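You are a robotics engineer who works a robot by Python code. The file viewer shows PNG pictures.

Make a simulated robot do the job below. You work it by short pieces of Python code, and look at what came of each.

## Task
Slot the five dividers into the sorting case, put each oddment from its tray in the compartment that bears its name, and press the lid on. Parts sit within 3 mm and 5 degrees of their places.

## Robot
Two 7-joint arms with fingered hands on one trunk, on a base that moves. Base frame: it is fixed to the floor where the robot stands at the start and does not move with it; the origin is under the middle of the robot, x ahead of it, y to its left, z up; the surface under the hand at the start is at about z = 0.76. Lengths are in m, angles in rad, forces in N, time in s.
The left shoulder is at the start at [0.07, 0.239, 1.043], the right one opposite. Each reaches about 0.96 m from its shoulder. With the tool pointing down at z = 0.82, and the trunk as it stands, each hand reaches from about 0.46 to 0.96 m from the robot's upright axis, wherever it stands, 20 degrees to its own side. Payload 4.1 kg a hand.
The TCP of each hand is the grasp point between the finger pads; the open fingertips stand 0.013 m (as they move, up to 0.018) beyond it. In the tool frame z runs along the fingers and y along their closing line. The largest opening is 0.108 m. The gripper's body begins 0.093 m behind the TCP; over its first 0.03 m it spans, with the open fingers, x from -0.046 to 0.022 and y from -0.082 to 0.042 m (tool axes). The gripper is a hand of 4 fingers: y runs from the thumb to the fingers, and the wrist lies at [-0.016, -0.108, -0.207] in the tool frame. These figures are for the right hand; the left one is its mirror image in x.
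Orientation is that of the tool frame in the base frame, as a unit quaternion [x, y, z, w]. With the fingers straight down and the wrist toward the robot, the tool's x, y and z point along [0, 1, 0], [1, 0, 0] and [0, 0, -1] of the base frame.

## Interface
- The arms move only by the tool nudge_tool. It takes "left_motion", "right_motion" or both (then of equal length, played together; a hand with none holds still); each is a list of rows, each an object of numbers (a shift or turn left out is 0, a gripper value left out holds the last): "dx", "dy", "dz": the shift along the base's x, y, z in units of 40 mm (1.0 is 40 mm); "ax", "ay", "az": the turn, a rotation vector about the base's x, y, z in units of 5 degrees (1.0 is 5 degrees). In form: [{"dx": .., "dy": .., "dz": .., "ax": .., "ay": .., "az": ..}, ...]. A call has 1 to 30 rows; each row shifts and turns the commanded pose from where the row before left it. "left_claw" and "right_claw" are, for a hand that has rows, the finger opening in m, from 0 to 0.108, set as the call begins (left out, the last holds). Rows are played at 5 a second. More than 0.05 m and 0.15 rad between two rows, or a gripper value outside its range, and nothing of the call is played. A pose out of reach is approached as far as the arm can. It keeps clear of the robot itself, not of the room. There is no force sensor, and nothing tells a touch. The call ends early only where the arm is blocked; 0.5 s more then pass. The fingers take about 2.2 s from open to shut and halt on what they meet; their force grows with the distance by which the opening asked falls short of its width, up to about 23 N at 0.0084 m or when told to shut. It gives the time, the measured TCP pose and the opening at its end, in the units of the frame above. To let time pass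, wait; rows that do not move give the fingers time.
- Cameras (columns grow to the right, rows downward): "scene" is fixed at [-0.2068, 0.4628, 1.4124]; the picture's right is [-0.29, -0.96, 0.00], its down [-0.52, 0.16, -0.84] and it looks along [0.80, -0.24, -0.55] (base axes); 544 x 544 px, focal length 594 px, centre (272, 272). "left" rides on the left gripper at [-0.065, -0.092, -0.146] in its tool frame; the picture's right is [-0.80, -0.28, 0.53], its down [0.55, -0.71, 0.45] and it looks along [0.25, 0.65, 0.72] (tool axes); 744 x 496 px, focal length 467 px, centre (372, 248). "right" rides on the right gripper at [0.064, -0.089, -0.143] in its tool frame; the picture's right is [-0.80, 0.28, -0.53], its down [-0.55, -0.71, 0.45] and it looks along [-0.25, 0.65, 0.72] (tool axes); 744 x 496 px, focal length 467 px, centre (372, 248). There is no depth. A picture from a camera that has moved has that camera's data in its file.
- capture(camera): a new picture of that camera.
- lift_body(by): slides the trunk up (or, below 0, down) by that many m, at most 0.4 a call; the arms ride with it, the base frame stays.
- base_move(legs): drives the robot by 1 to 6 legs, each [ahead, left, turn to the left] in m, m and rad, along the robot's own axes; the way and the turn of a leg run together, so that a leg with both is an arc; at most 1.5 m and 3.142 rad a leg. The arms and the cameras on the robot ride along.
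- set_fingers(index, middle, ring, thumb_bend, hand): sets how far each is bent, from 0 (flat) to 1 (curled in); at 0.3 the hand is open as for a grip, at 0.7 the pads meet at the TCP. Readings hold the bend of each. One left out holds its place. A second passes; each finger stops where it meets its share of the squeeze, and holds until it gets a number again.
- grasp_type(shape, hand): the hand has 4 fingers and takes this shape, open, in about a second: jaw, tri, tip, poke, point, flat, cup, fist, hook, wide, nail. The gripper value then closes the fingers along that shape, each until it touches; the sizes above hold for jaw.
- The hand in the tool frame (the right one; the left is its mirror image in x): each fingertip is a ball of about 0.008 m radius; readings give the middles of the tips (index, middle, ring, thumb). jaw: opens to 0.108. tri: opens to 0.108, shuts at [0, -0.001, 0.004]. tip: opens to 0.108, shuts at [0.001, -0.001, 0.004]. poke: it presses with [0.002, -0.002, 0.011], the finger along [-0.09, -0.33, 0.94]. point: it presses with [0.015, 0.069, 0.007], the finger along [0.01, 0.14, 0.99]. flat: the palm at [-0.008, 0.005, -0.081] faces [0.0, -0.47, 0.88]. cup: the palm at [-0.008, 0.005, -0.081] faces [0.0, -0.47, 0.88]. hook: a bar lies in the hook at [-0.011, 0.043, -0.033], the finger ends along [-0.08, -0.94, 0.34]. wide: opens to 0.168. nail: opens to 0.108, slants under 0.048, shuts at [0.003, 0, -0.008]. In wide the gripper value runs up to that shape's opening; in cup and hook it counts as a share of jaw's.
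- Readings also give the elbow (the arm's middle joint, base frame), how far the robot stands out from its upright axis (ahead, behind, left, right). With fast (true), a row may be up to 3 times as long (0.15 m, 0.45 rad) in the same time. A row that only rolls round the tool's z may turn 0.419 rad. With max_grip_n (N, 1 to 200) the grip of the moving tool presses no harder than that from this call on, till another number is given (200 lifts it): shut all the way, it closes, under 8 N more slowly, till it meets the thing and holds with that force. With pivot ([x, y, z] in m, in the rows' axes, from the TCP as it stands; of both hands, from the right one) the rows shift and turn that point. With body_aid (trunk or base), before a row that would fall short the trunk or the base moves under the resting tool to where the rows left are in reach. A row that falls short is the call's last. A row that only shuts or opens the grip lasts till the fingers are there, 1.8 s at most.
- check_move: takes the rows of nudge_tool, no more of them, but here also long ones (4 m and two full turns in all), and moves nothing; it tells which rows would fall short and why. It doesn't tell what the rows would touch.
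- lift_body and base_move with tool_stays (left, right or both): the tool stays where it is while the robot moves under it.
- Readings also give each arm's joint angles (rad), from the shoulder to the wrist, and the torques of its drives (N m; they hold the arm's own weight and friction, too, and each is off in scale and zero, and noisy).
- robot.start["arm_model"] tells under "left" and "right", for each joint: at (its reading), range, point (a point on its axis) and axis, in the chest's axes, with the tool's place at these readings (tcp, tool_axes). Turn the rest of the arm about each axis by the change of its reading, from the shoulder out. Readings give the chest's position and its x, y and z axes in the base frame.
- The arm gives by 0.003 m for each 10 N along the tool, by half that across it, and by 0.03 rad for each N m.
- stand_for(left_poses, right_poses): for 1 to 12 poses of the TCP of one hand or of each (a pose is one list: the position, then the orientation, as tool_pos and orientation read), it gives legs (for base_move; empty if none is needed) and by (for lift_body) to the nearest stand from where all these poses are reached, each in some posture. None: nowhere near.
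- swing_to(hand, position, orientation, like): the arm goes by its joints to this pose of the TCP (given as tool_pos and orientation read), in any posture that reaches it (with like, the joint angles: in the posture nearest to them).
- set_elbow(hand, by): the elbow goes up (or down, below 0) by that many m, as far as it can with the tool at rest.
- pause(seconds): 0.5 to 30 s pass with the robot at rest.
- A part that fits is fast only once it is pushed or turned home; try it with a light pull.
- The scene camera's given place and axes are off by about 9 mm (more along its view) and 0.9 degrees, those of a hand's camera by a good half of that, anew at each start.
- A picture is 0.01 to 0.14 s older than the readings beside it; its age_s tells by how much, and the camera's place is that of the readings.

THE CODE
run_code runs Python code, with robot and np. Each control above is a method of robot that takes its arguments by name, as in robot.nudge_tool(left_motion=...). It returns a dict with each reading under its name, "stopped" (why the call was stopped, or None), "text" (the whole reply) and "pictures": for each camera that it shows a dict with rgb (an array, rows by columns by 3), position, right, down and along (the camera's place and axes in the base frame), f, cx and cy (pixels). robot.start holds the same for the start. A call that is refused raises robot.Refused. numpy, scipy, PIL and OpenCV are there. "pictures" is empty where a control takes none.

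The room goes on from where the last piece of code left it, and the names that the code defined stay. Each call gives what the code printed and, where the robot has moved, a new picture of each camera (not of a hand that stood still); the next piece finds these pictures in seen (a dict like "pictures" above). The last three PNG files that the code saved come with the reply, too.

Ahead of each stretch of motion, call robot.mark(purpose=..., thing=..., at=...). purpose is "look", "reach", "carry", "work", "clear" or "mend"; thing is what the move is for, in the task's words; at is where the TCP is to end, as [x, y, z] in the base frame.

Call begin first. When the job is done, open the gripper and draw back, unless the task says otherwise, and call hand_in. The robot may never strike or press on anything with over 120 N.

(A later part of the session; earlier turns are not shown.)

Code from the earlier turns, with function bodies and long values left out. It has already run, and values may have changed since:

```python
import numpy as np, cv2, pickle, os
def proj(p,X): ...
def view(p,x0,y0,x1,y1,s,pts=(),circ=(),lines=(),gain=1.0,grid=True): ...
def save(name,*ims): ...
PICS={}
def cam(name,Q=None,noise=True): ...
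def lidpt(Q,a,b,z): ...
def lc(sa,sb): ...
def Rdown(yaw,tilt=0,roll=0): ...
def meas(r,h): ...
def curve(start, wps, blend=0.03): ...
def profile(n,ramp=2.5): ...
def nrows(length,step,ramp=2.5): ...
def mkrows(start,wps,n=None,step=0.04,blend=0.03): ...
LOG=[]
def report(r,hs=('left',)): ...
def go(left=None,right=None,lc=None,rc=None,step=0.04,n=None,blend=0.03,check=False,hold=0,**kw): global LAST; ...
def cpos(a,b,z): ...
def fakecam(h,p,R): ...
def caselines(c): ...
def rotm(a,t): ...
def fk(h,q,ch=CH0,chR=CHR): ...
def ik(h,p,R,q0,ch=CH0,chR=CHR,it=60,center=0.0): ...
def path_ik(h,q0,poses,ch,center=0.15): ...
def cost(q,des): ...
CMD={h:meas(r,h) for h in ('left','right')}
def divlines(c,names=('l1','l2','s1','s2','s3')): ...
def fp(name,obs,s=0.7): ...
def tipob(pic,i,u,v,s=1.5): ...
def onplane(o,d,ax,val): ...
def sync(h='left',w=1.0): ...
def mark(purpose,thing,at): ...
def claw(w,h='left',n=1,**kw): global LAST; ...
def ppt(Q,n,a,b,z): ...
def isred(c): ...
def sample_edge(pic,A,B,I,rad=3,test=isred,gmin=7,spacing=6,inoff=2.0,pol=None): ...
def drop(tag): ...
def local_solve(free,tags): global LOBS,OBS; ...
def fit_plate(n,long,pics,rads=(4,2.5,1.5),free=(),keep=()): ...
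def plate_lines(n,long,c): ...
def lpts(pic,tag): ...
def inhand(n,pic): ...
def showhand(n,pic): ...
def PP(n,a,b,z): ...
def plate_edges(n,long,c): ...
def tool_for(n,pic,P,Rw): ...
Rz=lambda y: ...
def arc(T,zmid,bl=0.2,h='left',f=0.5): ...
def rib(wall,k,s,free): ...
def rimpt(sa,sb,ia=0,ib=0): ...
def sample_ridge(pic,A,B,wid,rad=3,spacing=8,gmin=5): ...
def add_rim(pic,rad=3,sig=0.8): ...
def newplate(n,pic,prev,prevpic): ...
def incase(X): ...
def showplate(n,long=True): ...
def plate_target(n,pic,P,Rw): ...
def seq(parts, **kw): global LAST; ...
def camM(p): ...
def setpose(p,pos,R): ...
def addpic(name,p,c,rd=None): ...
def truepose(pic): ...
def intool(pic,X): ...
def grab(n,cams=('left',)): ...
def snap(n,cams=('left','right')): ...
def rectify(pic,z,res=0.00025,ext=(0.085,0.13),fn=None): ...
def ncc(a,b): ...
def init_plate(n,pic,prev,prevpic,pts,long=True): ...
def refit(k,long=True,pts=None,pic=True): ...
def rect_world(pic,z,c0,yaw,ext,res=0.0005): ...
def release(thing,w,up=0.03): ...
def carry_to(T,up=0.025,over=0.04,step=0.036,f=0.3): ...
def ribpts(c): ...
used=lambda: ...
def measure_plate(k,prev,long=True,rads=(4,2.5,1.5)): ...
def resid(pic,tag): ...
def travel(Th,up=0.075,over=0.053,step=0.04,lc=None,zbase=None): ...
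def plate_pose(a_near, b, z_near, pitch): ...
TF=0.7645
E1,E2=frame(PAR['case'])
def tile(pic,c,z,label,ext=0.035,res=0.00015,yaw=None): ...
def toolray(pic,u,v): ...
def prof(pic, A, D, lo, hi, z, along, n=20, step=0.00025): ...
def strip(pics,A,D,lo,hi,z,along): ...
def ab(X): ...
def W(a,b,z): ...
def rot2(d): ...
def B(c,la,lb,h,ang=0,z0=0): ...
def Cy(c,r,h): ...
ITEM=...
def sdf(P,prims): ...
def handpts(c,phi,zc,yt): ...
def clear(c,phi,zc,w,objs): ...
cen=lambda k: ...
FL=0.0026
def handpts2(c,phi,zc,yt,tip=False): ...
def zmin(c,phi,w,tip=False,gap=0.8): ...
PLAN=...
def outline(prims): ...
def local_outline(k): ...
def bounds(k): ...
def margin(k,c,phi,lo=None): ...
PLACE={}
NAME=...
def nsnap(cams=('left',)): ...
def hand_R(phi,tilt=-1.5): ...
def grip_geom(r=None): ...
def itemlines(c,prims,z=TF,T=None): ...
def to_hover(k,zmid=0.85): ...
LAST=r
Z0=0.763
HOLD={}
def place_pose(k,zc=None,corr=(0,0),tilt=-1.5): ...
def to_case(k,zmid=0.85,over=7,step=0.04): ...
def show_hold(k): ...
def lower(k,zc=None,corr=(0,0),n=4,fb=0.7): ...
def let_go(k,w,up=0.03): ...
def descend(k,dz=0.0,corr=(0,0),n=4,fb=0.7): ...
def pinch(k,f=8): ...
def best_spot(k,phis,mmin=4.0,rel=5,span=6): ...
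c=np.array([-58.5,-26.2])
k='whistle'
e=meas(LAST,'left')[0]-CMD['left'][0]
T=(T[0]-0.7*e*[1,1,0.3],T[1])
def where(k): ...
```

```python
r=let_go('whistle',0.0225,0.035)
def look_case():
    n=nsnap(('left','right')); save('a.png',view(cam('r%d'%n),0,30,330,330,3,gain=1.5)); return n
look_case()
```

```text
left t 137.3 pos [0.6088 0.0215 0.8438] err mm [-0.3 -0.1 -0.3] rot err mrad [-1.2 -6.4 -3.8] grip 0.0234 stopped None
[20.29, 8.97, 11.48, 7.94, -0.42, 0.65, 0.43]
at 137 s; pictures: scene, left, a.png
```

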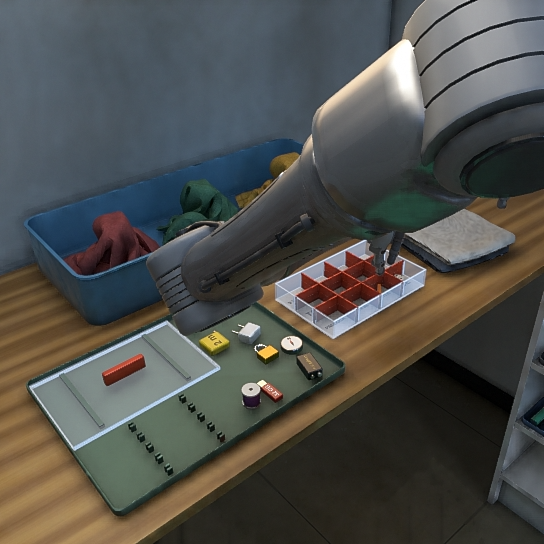

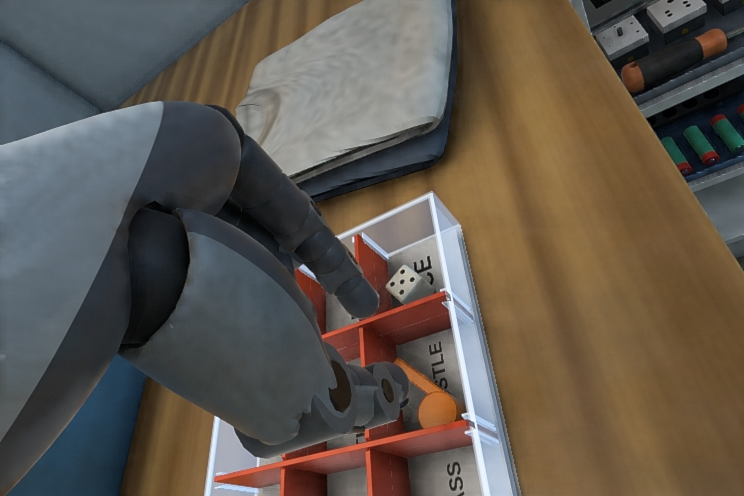

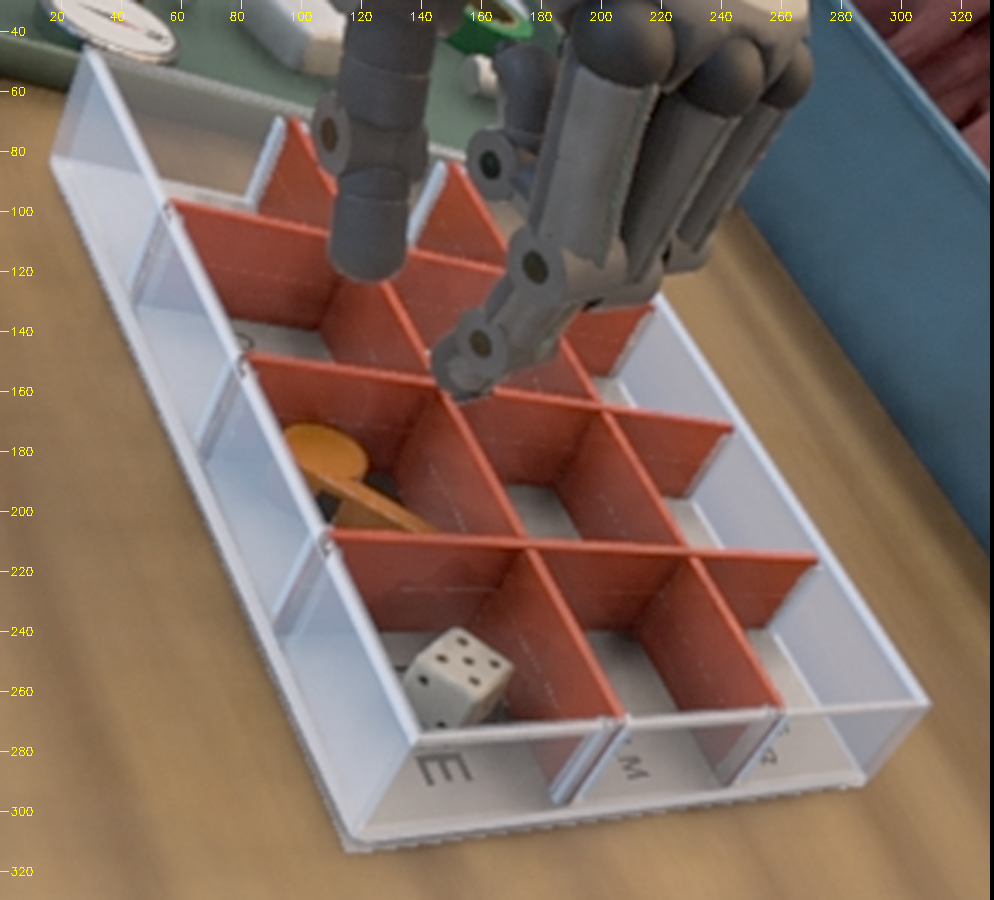

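```python
c=np.array([0,-29.9])
for phi in (-90,-60,-50,-45,-40):
    print(phi,[ (zmin(c+[0,d],phi,24,True),zmin(c+[0,d],phi,24,False)) for d in (0,)])
print(clear(cen('thread'),0,20,36,{k:v for k,v in ITEM.items() if k not in('dice','whistle')}))
print(clear(cen('thread'),-20,20,36,{k:v for k,v in ITEM.items() if k not in('dice','whistle')}))
c_=cam('l36'); 
for nm in PICS:
    if nm[0]=='l':
        q=proj(cam(nm),W(*cen('thread'),TF+0.014)); d=np.linalg.norm(cam(nm)['position']-W(*cen('thread'),TF))
        if 0<q[0]<744 and 0<q[1]<496: print(nm,q.round(),round(d,2),end='; ')
```

```text
-90 [(np.float64(36.5), np.float64(36.5))]
-60 [(np.float64(31.5), np.float64(41.0))]
-50 [(np.float64(29.0), np.float64(42.0))]
-45 [(np.float64(33.0), np.float64(42.0))]
-40 [(np.float64(37.0), np.float64(42.0))]
{'compass': 97.4, 'padlock': 56.9, 'cell': 88.9, 'stick': 16.0, 'tapem': 84.8, 'plug': 94.9, 'card': 191.6, 'tape': 160.4, 'balm': 168.8, 'thread': 3.7}
{'compass': 90.3, 'padlock': 51.4, 'cell': 79.6, 'stick': 9.6, 'tapem': 84.2, 'plug': 92.3, 'card': 190.7, 'tape': 160.1, 'balm': 170.2, 'thread': 3.7}
l15 [447. 273.] 0.24; l15_ [450. 270.] 0.24; l16 [486. 306.] 0.28; l16_ [488. 306.] 0.28; l21 [662. 207.] 0.23; l21_ [661. 207.] 0.23; l22 [682. 262.] 0.27; l22_ [686. 263.] 0.27; l29 [427. 445.] 0.22; l29_ [428. 444.] 0.21; l30 [473. 467.] 0.26; l30_ [473. 471.] 0.26; l36 [292. 357.] 0.25; l36_ [292. 358.] 0.25; l37 [259. 343.] 0.23; l37_ [257. 343.] 0.23;
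at 137 s; pictures: none, as the robot has not moved
```

```python
PLAN['thread']=((0,0),0,19,37); PLACE['thread']=(-51,np.array([0,-29.9]),9.5,30.0)
to_hover('thread',zmid=0.855)
```

```text
left t 140.6 pos [0.4277 0.3224 0.8144] err mm [-2.  -0.1  0.9] rot err mrad [ 4.9 -0.2 -6.4] grip 0.036 stopped None
[[0.0002, 0.0261, 0.0053], [0.009, -0.0034, -0.0507], [0.0272, -0.0071, -0.0592], [0.0027, -0.0272, 0.0027]]
at 141 s; pictures: scene, left, a.png
```

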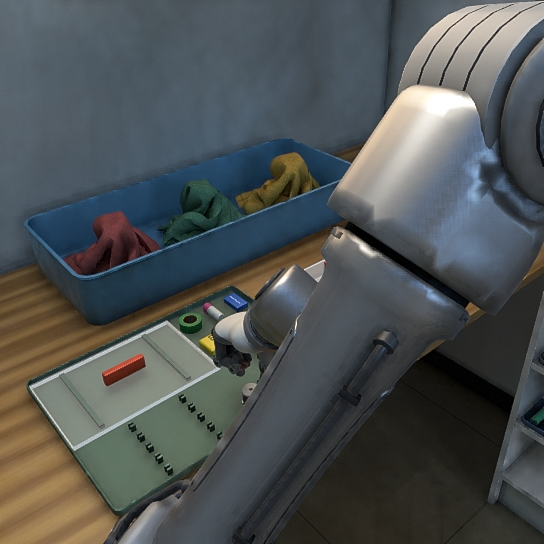

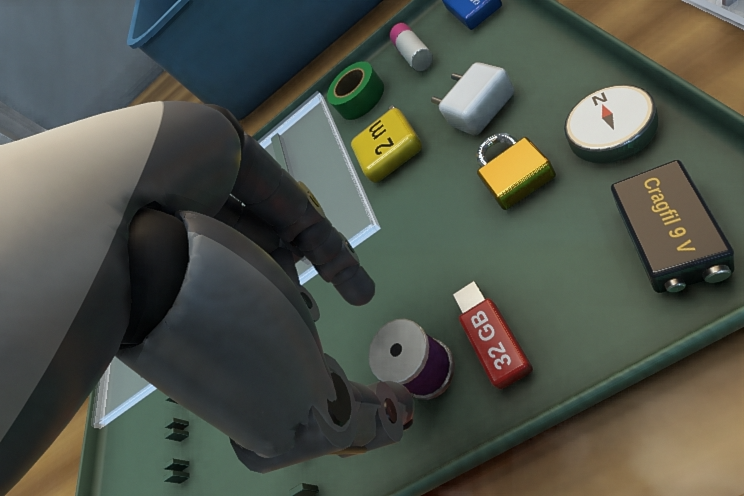

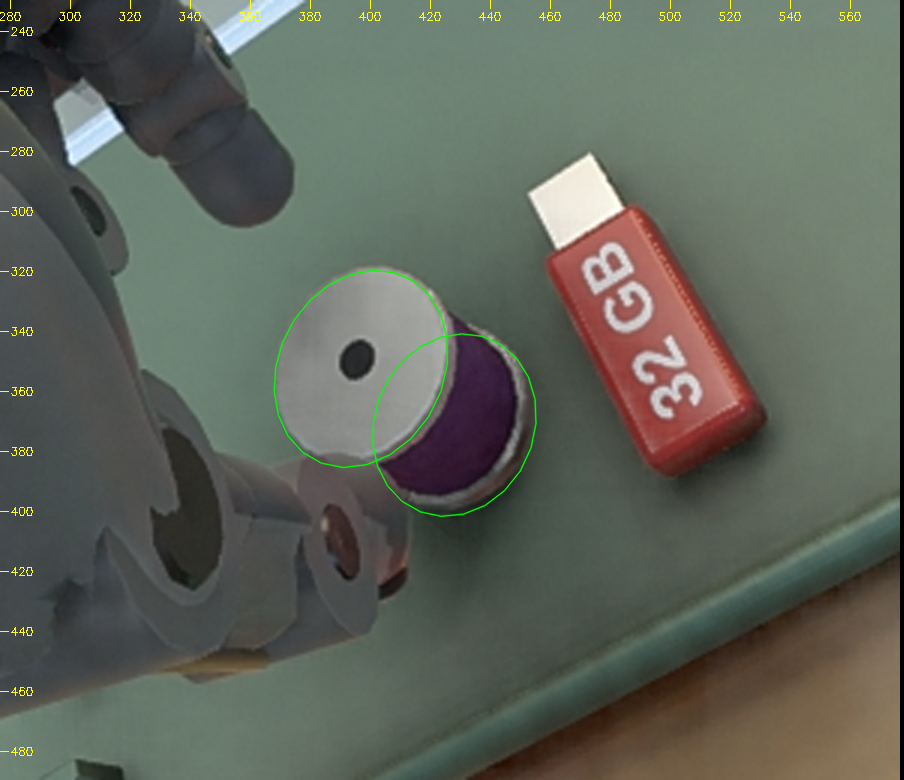

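```python
def descend(k,dz=0.0,corr=(0,0),n=4,fb=0.7,mid=None):
    e=meas(LAST,'left')[0]-CMD['left'][0]
    off,phi,zc,w=PLAN[k]; c=cen(k)+np.array(off)+np.array(corr); R=hand_R(phi)
    mid=grip_geom()[0] if mid is None else np.array(mid); G=W(*c,TF+zc/1000+dz)-R.apply(mid)
    r=go(left=[(G-fb*e*[1,1,0.5],R)],n=n)
    p,Rm=meas(r,'left'); g=p+Rm.apply(mid); d=ab(g)-c; print('pinch off by',d.round(1),'height',round((g[2]-TF)*1000,1)); return d
d=descend('thread',mid=[0.0003,-0.001,0.0038],corr=(0.3,0))
if np.linalg.norm(d)<1.6: pinch('thread')
```

```text
left t 141.7 pos [0.4307 0.3245 0.7878] err mm [-1.6  1.7  0.8] rot err mrad [ 4.9 -0.2 -6.4] grip 0.036 stopped None
pinch off by [0.5 1.7] height 19.5
at 142 s; pictures: scene, left
```

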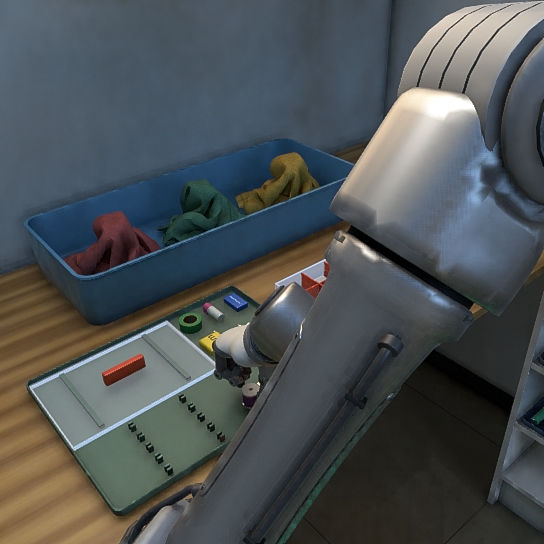

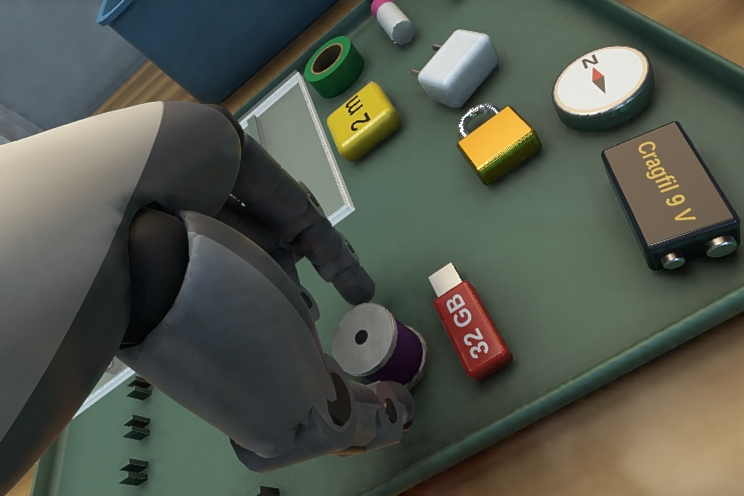

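```python
def pinch(k,f=8,d=None):
    global LAST
    if d is not None and np.linalg.norm(d)>1.0:
        sh=-(d[0]*E1+d[1]*E2)/1000*0.9; sh=np.r_[sh[:2],0]; p,R=CMD['left']
        r=robot.nudge_tool(left_motion=[{'dx':float(sh[0]/0.04),'dy':float(sh[1]/0.04)}]+[{'dx':0.0}]*3,left_claw=0.0,max_grip_n=f); CMD['left']=(p+sh,R); LAST=r; LOG.append(r); report(r); print(r['left_fingertips'])
    else: r=claw(0.0,max_grip_n=f)
    n=nsnap(); c_=cam('l%d'%n)
    save('a.png',view(c_,250,210,570,496,3,lines=itemlines(c_,ITEM[k]),gain=1.3))
pinch('thread',d=d)
```

```text
left t 143.0 pos [0.4322 0.3224 0.7872] err mm [-0.3  1.2  0.2] rot err mrad [ 4.9 -0.2 -6.4] grip 0.0232 stopped None
[[-0.001, 0.0159, 0.0043], [0.0099, -0.0028, -0.0532], [0.0269, -0.0067, -0.0621], [0.0011, -0.0201, 0.0027]]
at 143 s; pictures: scene, left, a.png
```

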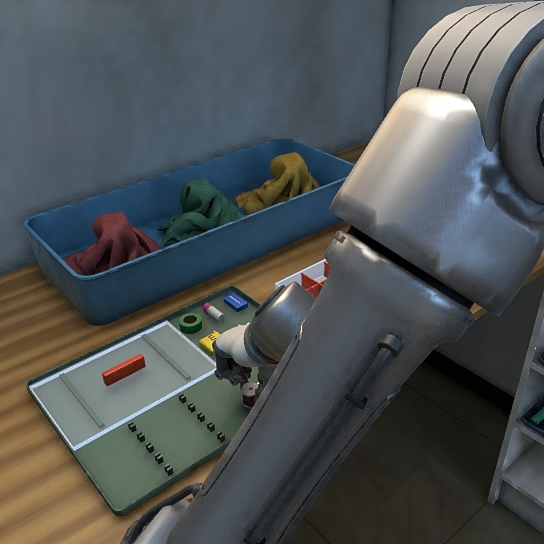

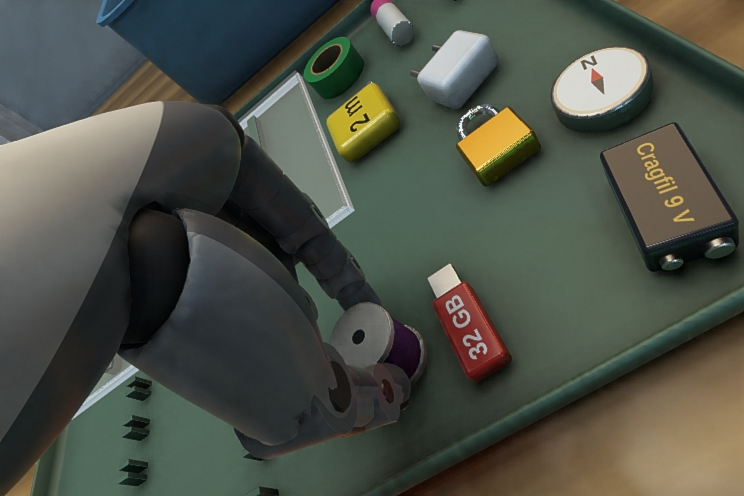

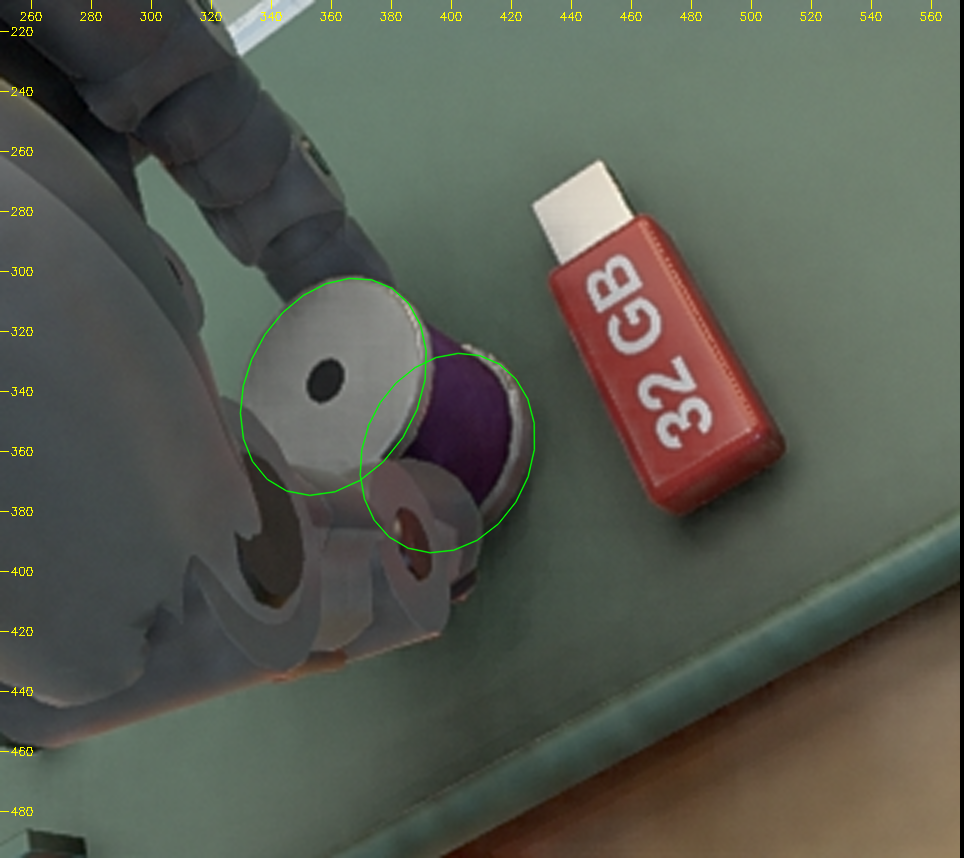

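```python
to_case('thread',zmid=0.855)
```

```text
left t 146.3 pos [0.6611 0.0386 0.8302] err mm [-3.9 -1.5 -0.1] rot err mrad [-0.  -3.  -2.5] grip 0.022 stopped None
[[0.0003, 0.0164, 0.0041], [0.0097, -0.0021, -0.0634], [0.0267, -0.0045, -0.071], [0.0014, -0.0188, 0.0031]]
at 146 s; pictures: scene, left, a.png
```

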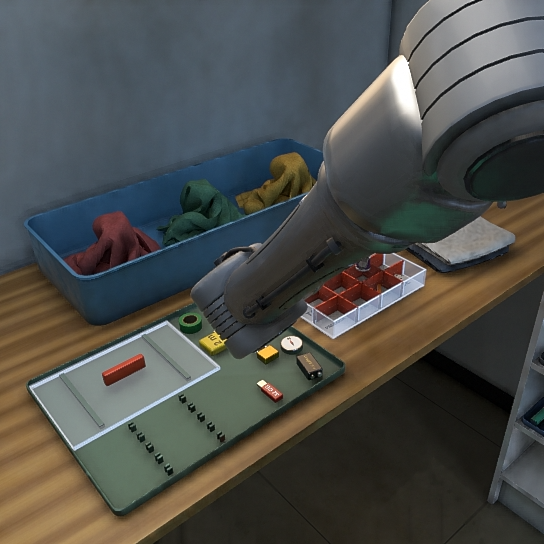

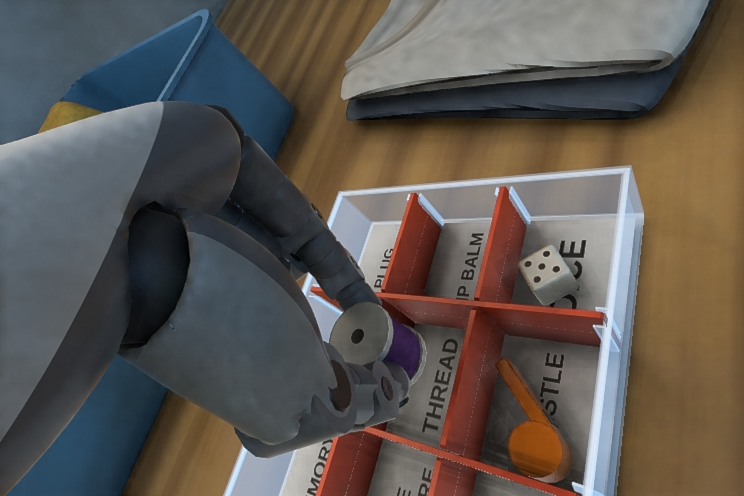

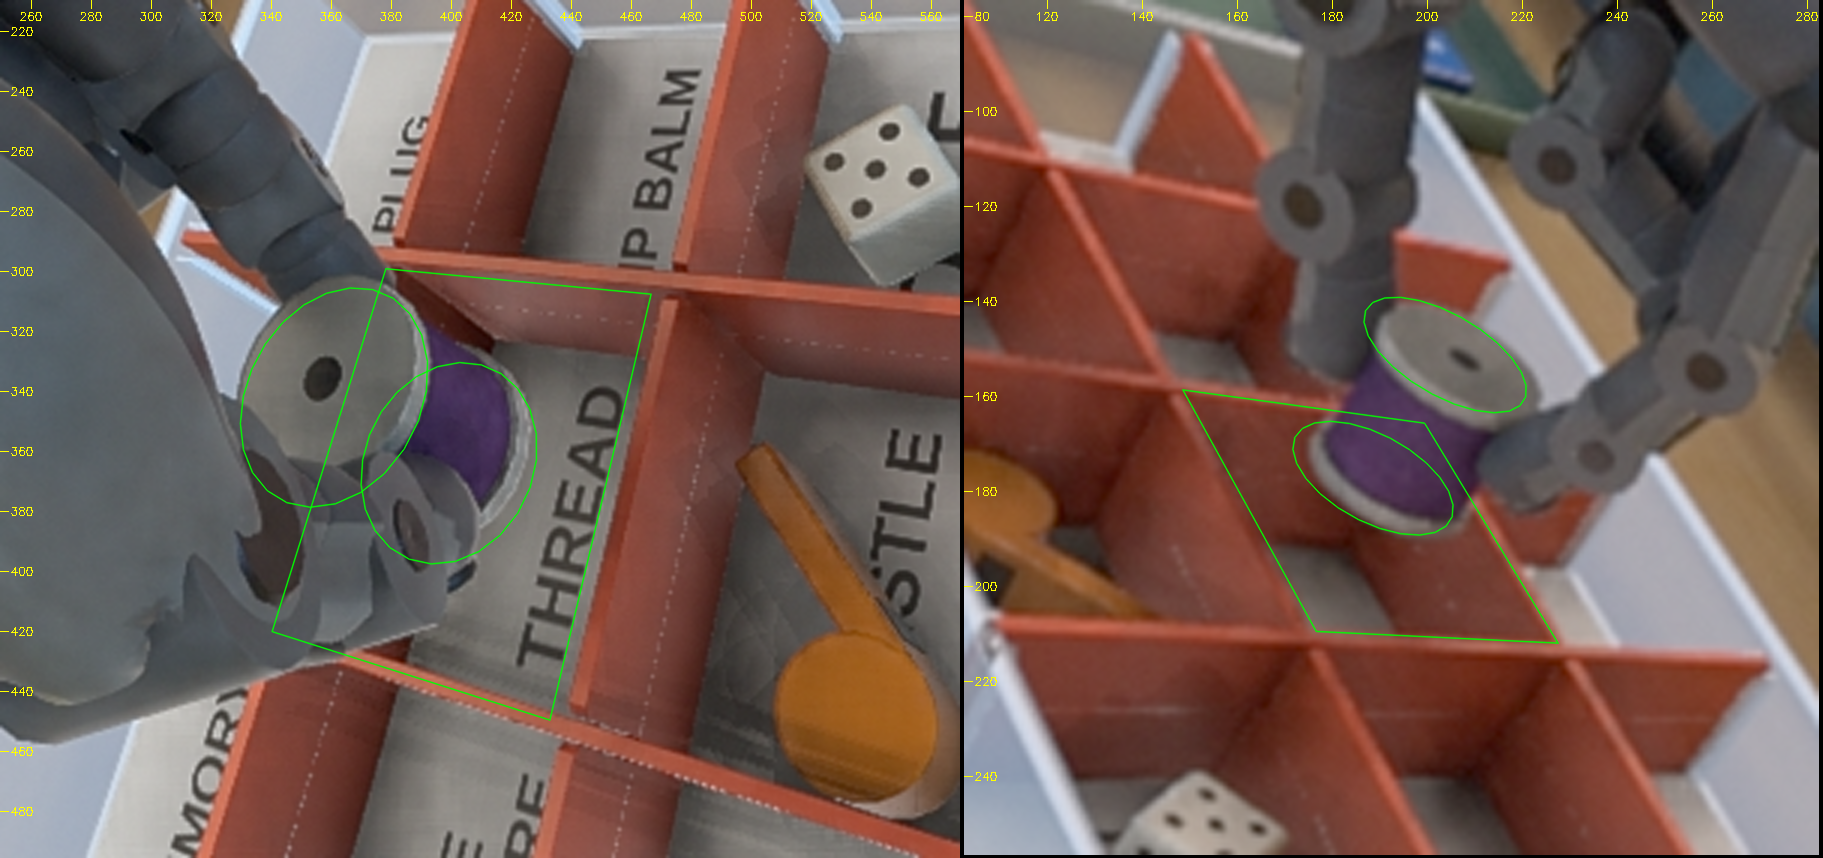

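```python
c=np.array([0,-29.9])
for w in (24,26,28,30): print(w,[zmin(c,phi,w,True) for phi in (-54,-52,-51,-50,-48)])
PLACE['thread']=(-51,c,9.5,zmin(c,-51,27,True)); print(PLACE['thread'])
lower('thread',n=5,fb=0.55)
```

```text
24 [np.float64(28.5), np.float64(27.5), np.float64(28.0), np.float64(29.0), np.float64(31.0)]
26 [np.float64(30.0), np.float64(29.0), np.float64(29.5), np.float64(30.5), np.float64(32.5)]
28 [np.float64(32.0), np.float64(31.0), np.float64(31.0), np.float64(32.5), np.float64(35.0)]
30 [np.float64(34.0), np.float64(33.0), np.float64(33.5), np.float64(35.0), np.float64(37.0)]
(-51, array([  0. , -29.9]), 9.5, np.float64(30.5))
left t 147.8 pos [0.6659 0.0398 0.8   ] err mm [-0.1 -0.8  0.3] rot err mrad [ 1.  -4.7 -0.8] grip 0.0225 stopped None
pinch at [  1.5 -30.7] height over floor 31.5
[[0.0003, 0.0164, 0.0041], [0.0097, -0.0021, -0.0634], [0.0267, -0.0045, -0.071], [0.0008, -0.0194, 0.0016]]
at 148 s; pictures: scene, left, a.png
```

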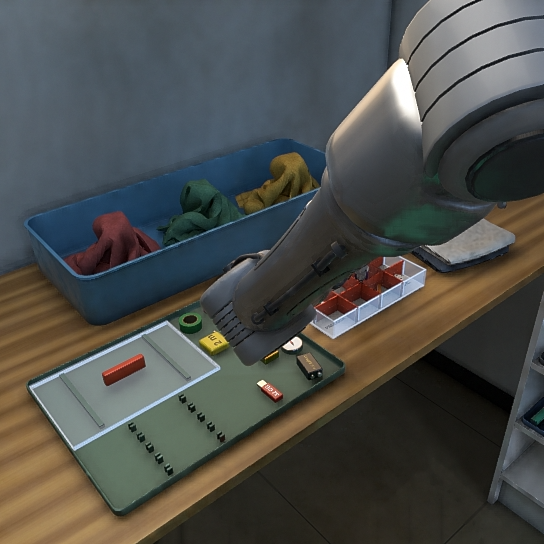

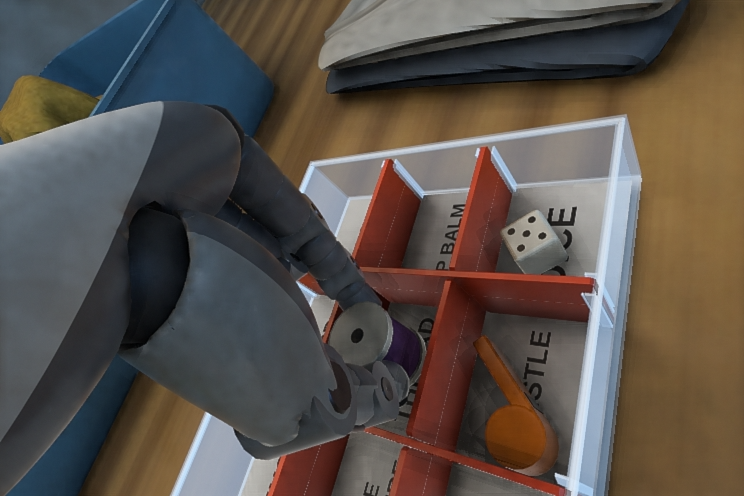

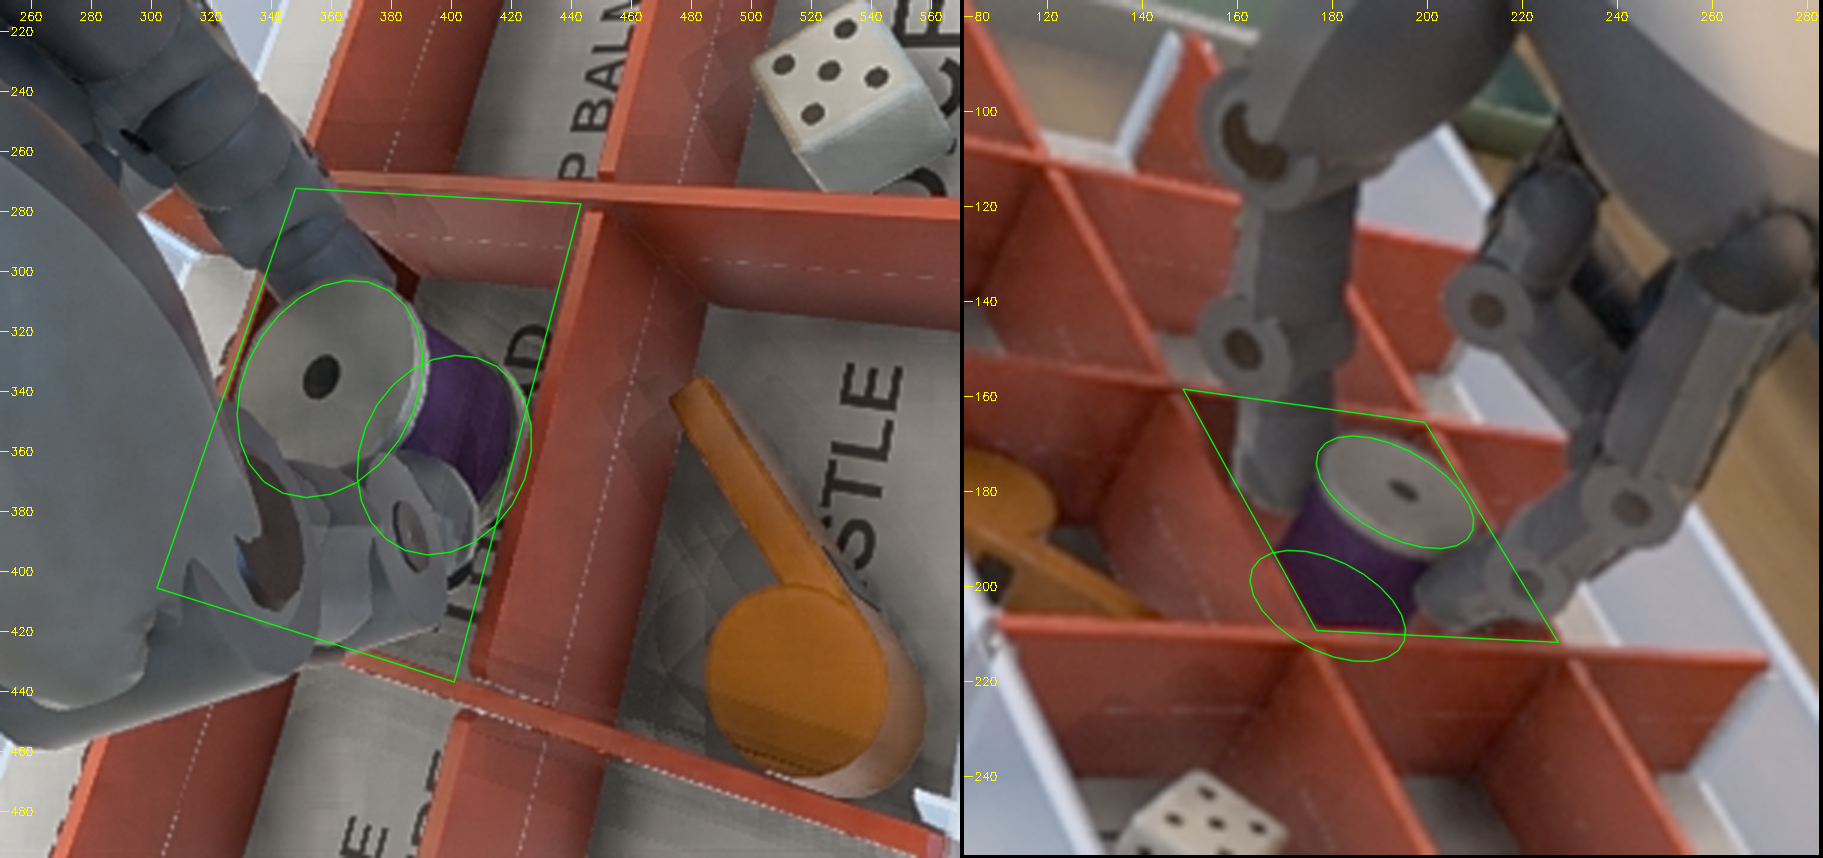

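```python
def let_go(k,w,up=0.03,sh=(0,0)):
    p,R=CMD['left']; s=np.r_[(sh[0]*E1+sh[1]*E2)[:2]/1000,0]; mark('clear',NAME[k],p+s+[0,0,up])
    return seq([([(p+s+[0,0,0.0002],None)],2),([(p+s+[0,0,up],None)],3)],left_claw=w)
r=let_go('thread',0.0295,0.045,sh=(-1.3,0.6))
look_case()
```

```text
left t 149.9 pos [0.6639 0.0402 0.8456] err mm [-0.6 -0.4  0.9] rot err mrad [ 1.  -4.7 -0.8] grip 0.0279 stopped None
[20.78, 7.17, 10.24, 8.44, -0.55, 0.55, 0.45]
at 150 s; pictures: scene, left, a.png
```

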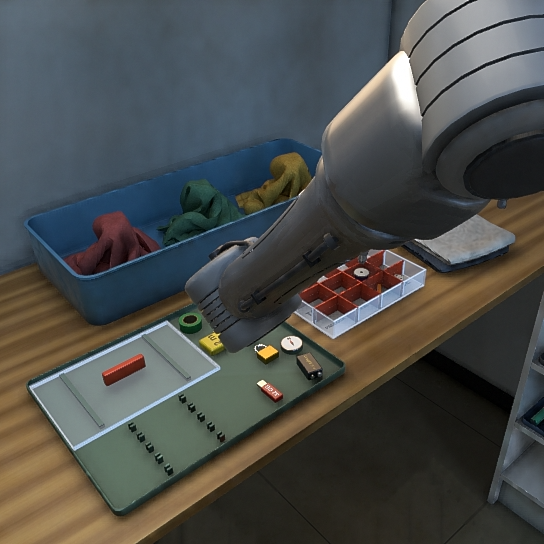

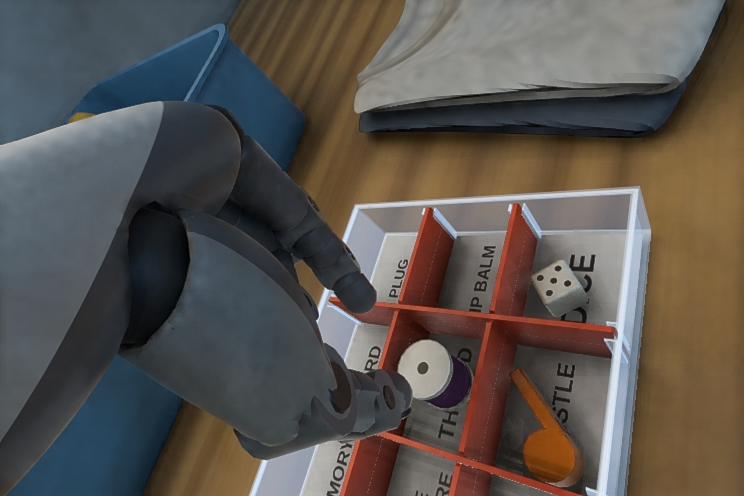

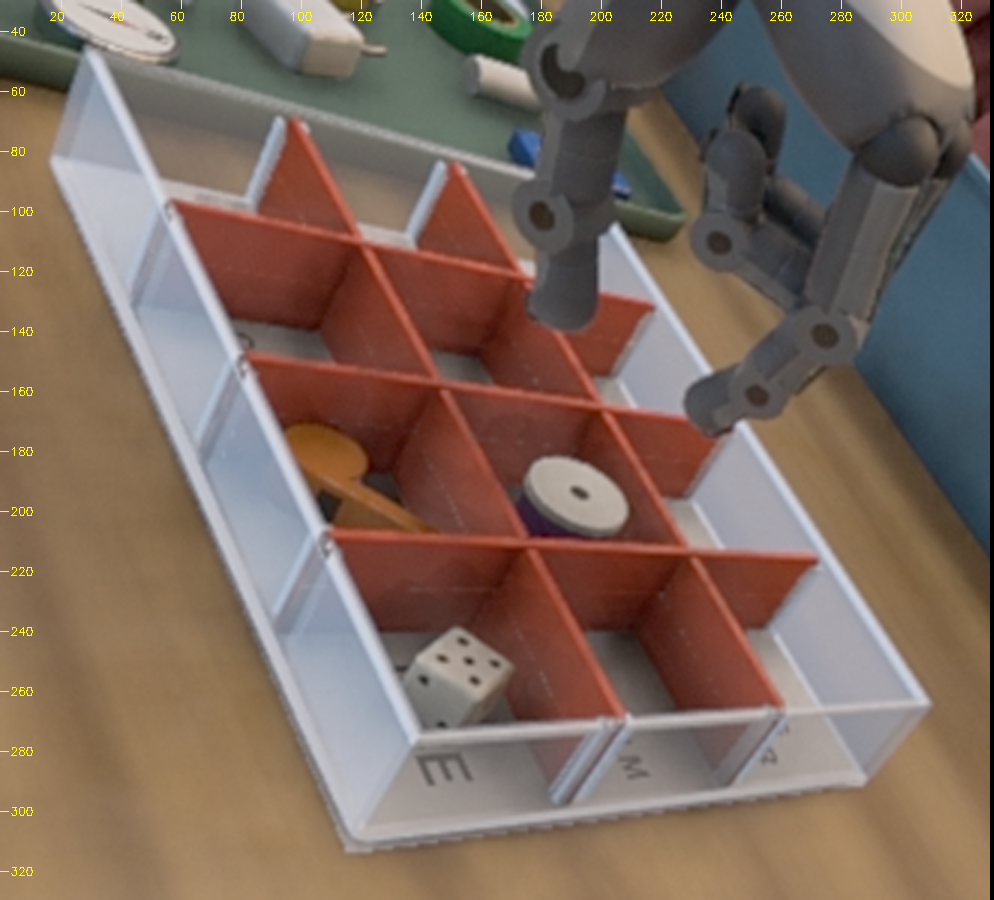

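```python
off,phi,zc,w=PLAN['stick']; mark('reach',NAME['stick'],W(*(cen('stick')+off),TF+0.012))
r=robot.grasp_type(shape='tri',hand='left'); LAST=r; print(r['left_fingertips'],r['left_shape'])
to_hover('stick')
```

```text
[[-0.0075, 0.0592, 0.0058], [0.0092, 0.0569, 0.0046], [0.027, -0.0071, -0.0601], [0.0073, -0.0603, 0.0026]] tri
left t 154.3 pos [0.4378 0.2877 0.8007] err mm [-1.2 -1.2  1.2] rot err mrad [-2.5  0.7 -5.6] grip 0.0273 stopped None
[[-0.0091, 0.0218, 0.0048], [0.0095, 0.0212, 0.0045], [0.027, -0.0071, -0.0601], [0.0014, -0.0221, 0.0031]]
at 154 s; pictures: scene, left, a.png
```

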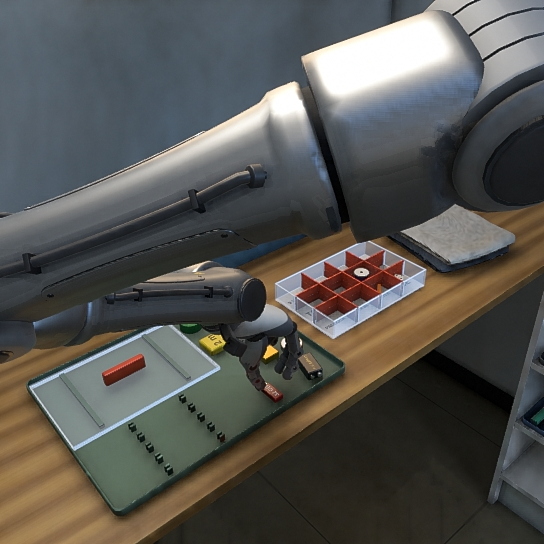

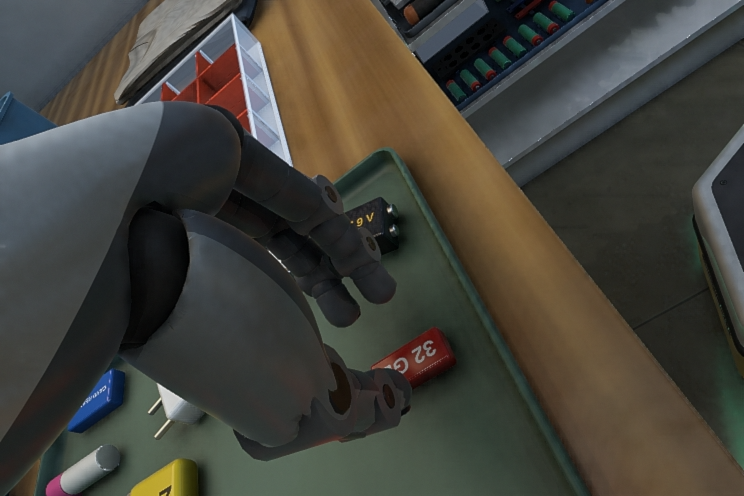

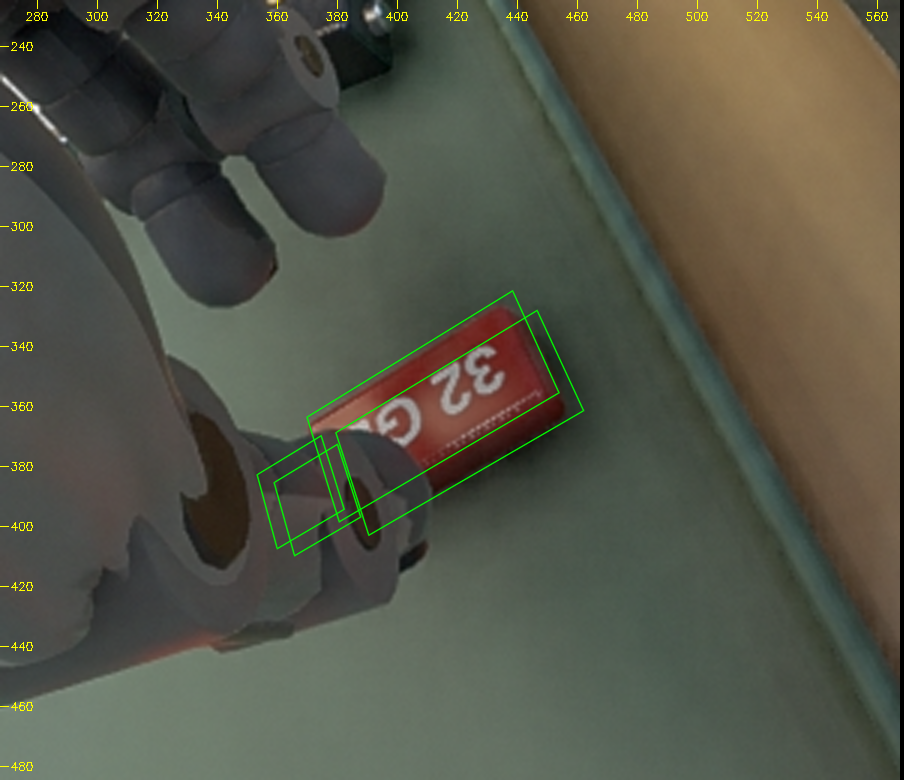

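```python
d=descend('stick',dz=-0.0004,corr=(0.8,0),mid=[0.0003,-0.0005,0.0039])
pinch('stick',d=d)
```

```text
left t 155.4 pos [0.4389 0.288  0.7772] err mm [-1.6 -1.6  1.3] rot err mrad [-2.5  0.7 -5.6] grip 0.0274 stopped None
pinch off by [-1.  -0.4] height 8.8
left t 157.5 pos [0.4402 0.2893 0.7771] err mm [-1.  -0.9  1.2] rot err mrad [ 1.8 -0.5 -3.6] grip 0.0114 stopped None
[[-0.0102, 0.0111, 0.0051], [0.0092, 0.0121, 0.0044], [0.0269, -0.0055, -0.0696], [0.0002, -0.0169, 0.0029]]
at 157 s; pictures: scene, left, a.png
```

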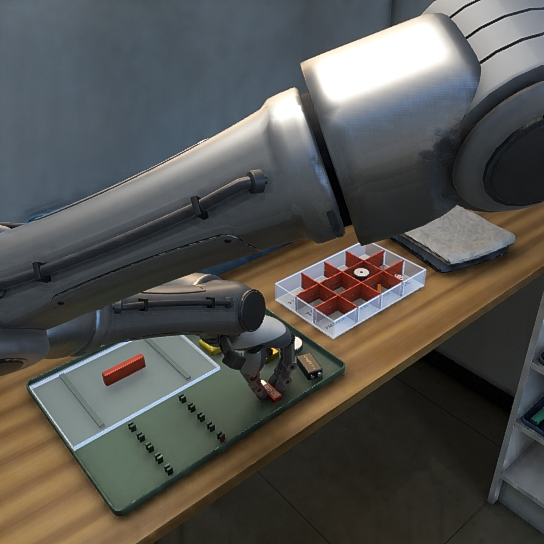

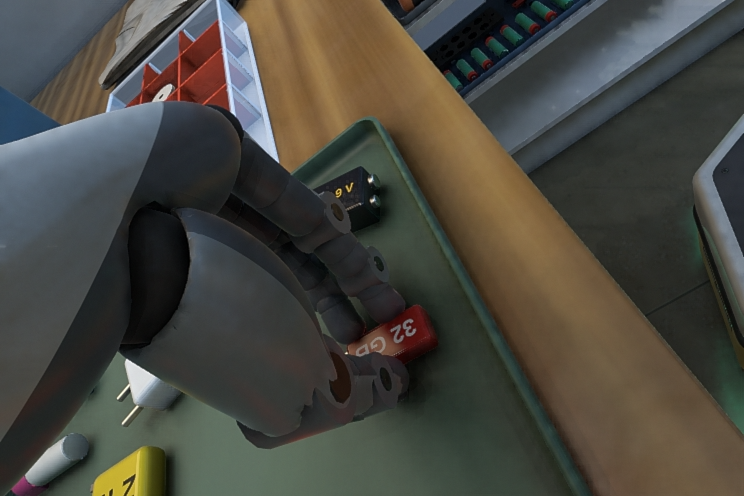

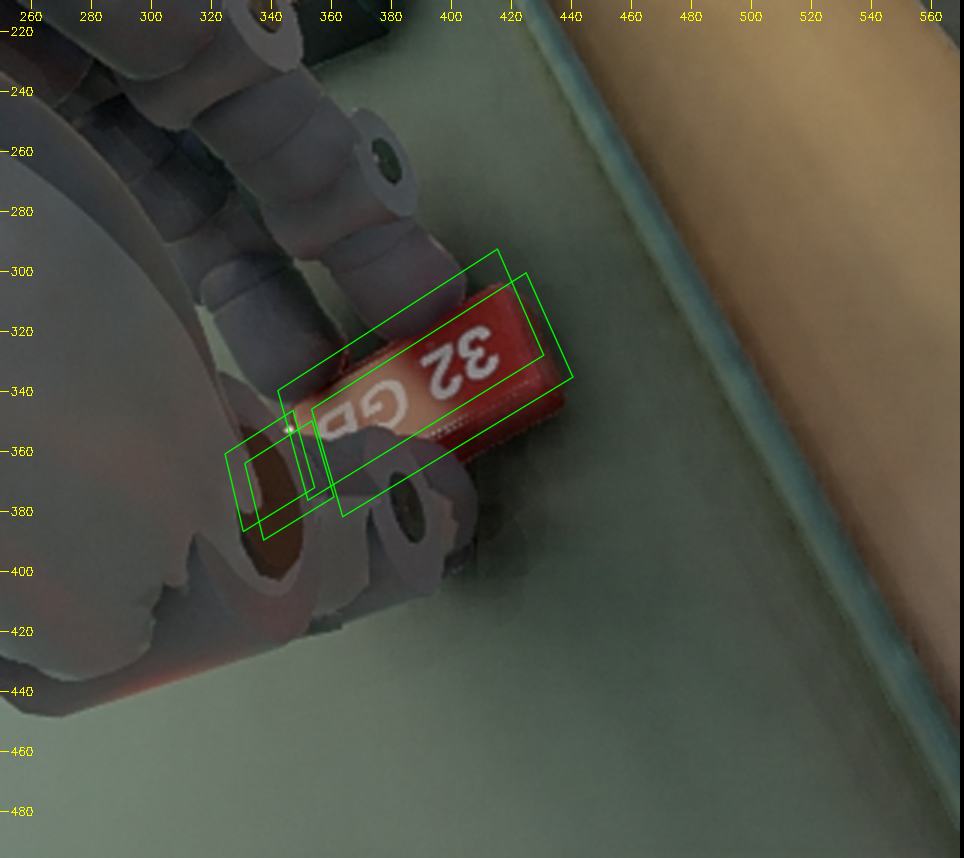

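```python
def shift_item(k,d,dang=0):
    c0=cen(k).copy(); u,v=rot2(dang)
    ITEM[k]=[(t,c0+np.array(d)+(c-c0)[0]*u+(c-c0)[1]*v,l1,l2,z0,z1,ang+dang) for t,c,l1,l2,z0,z1,ang in ITEM[k]]
shift_item('stick',(0.8,2.3),-2)
to_case('stick')
```

```text
left t 162.3 pos [0.6872 0.1141 0.8204] err mm [-1.7 -1.1  0.5] rot err mrad [ 1.5 -5.3  0.7] grip 0.0 stopped None
[[-0.0098, 0.0038, 0.0039], [0.0102, 0.0016, 0.0023], [0.027, -0.0045, -0.0695], [-0.0017, -0.005, 0.0027]]
at 162 s; pictures: scene, left, a.png
```

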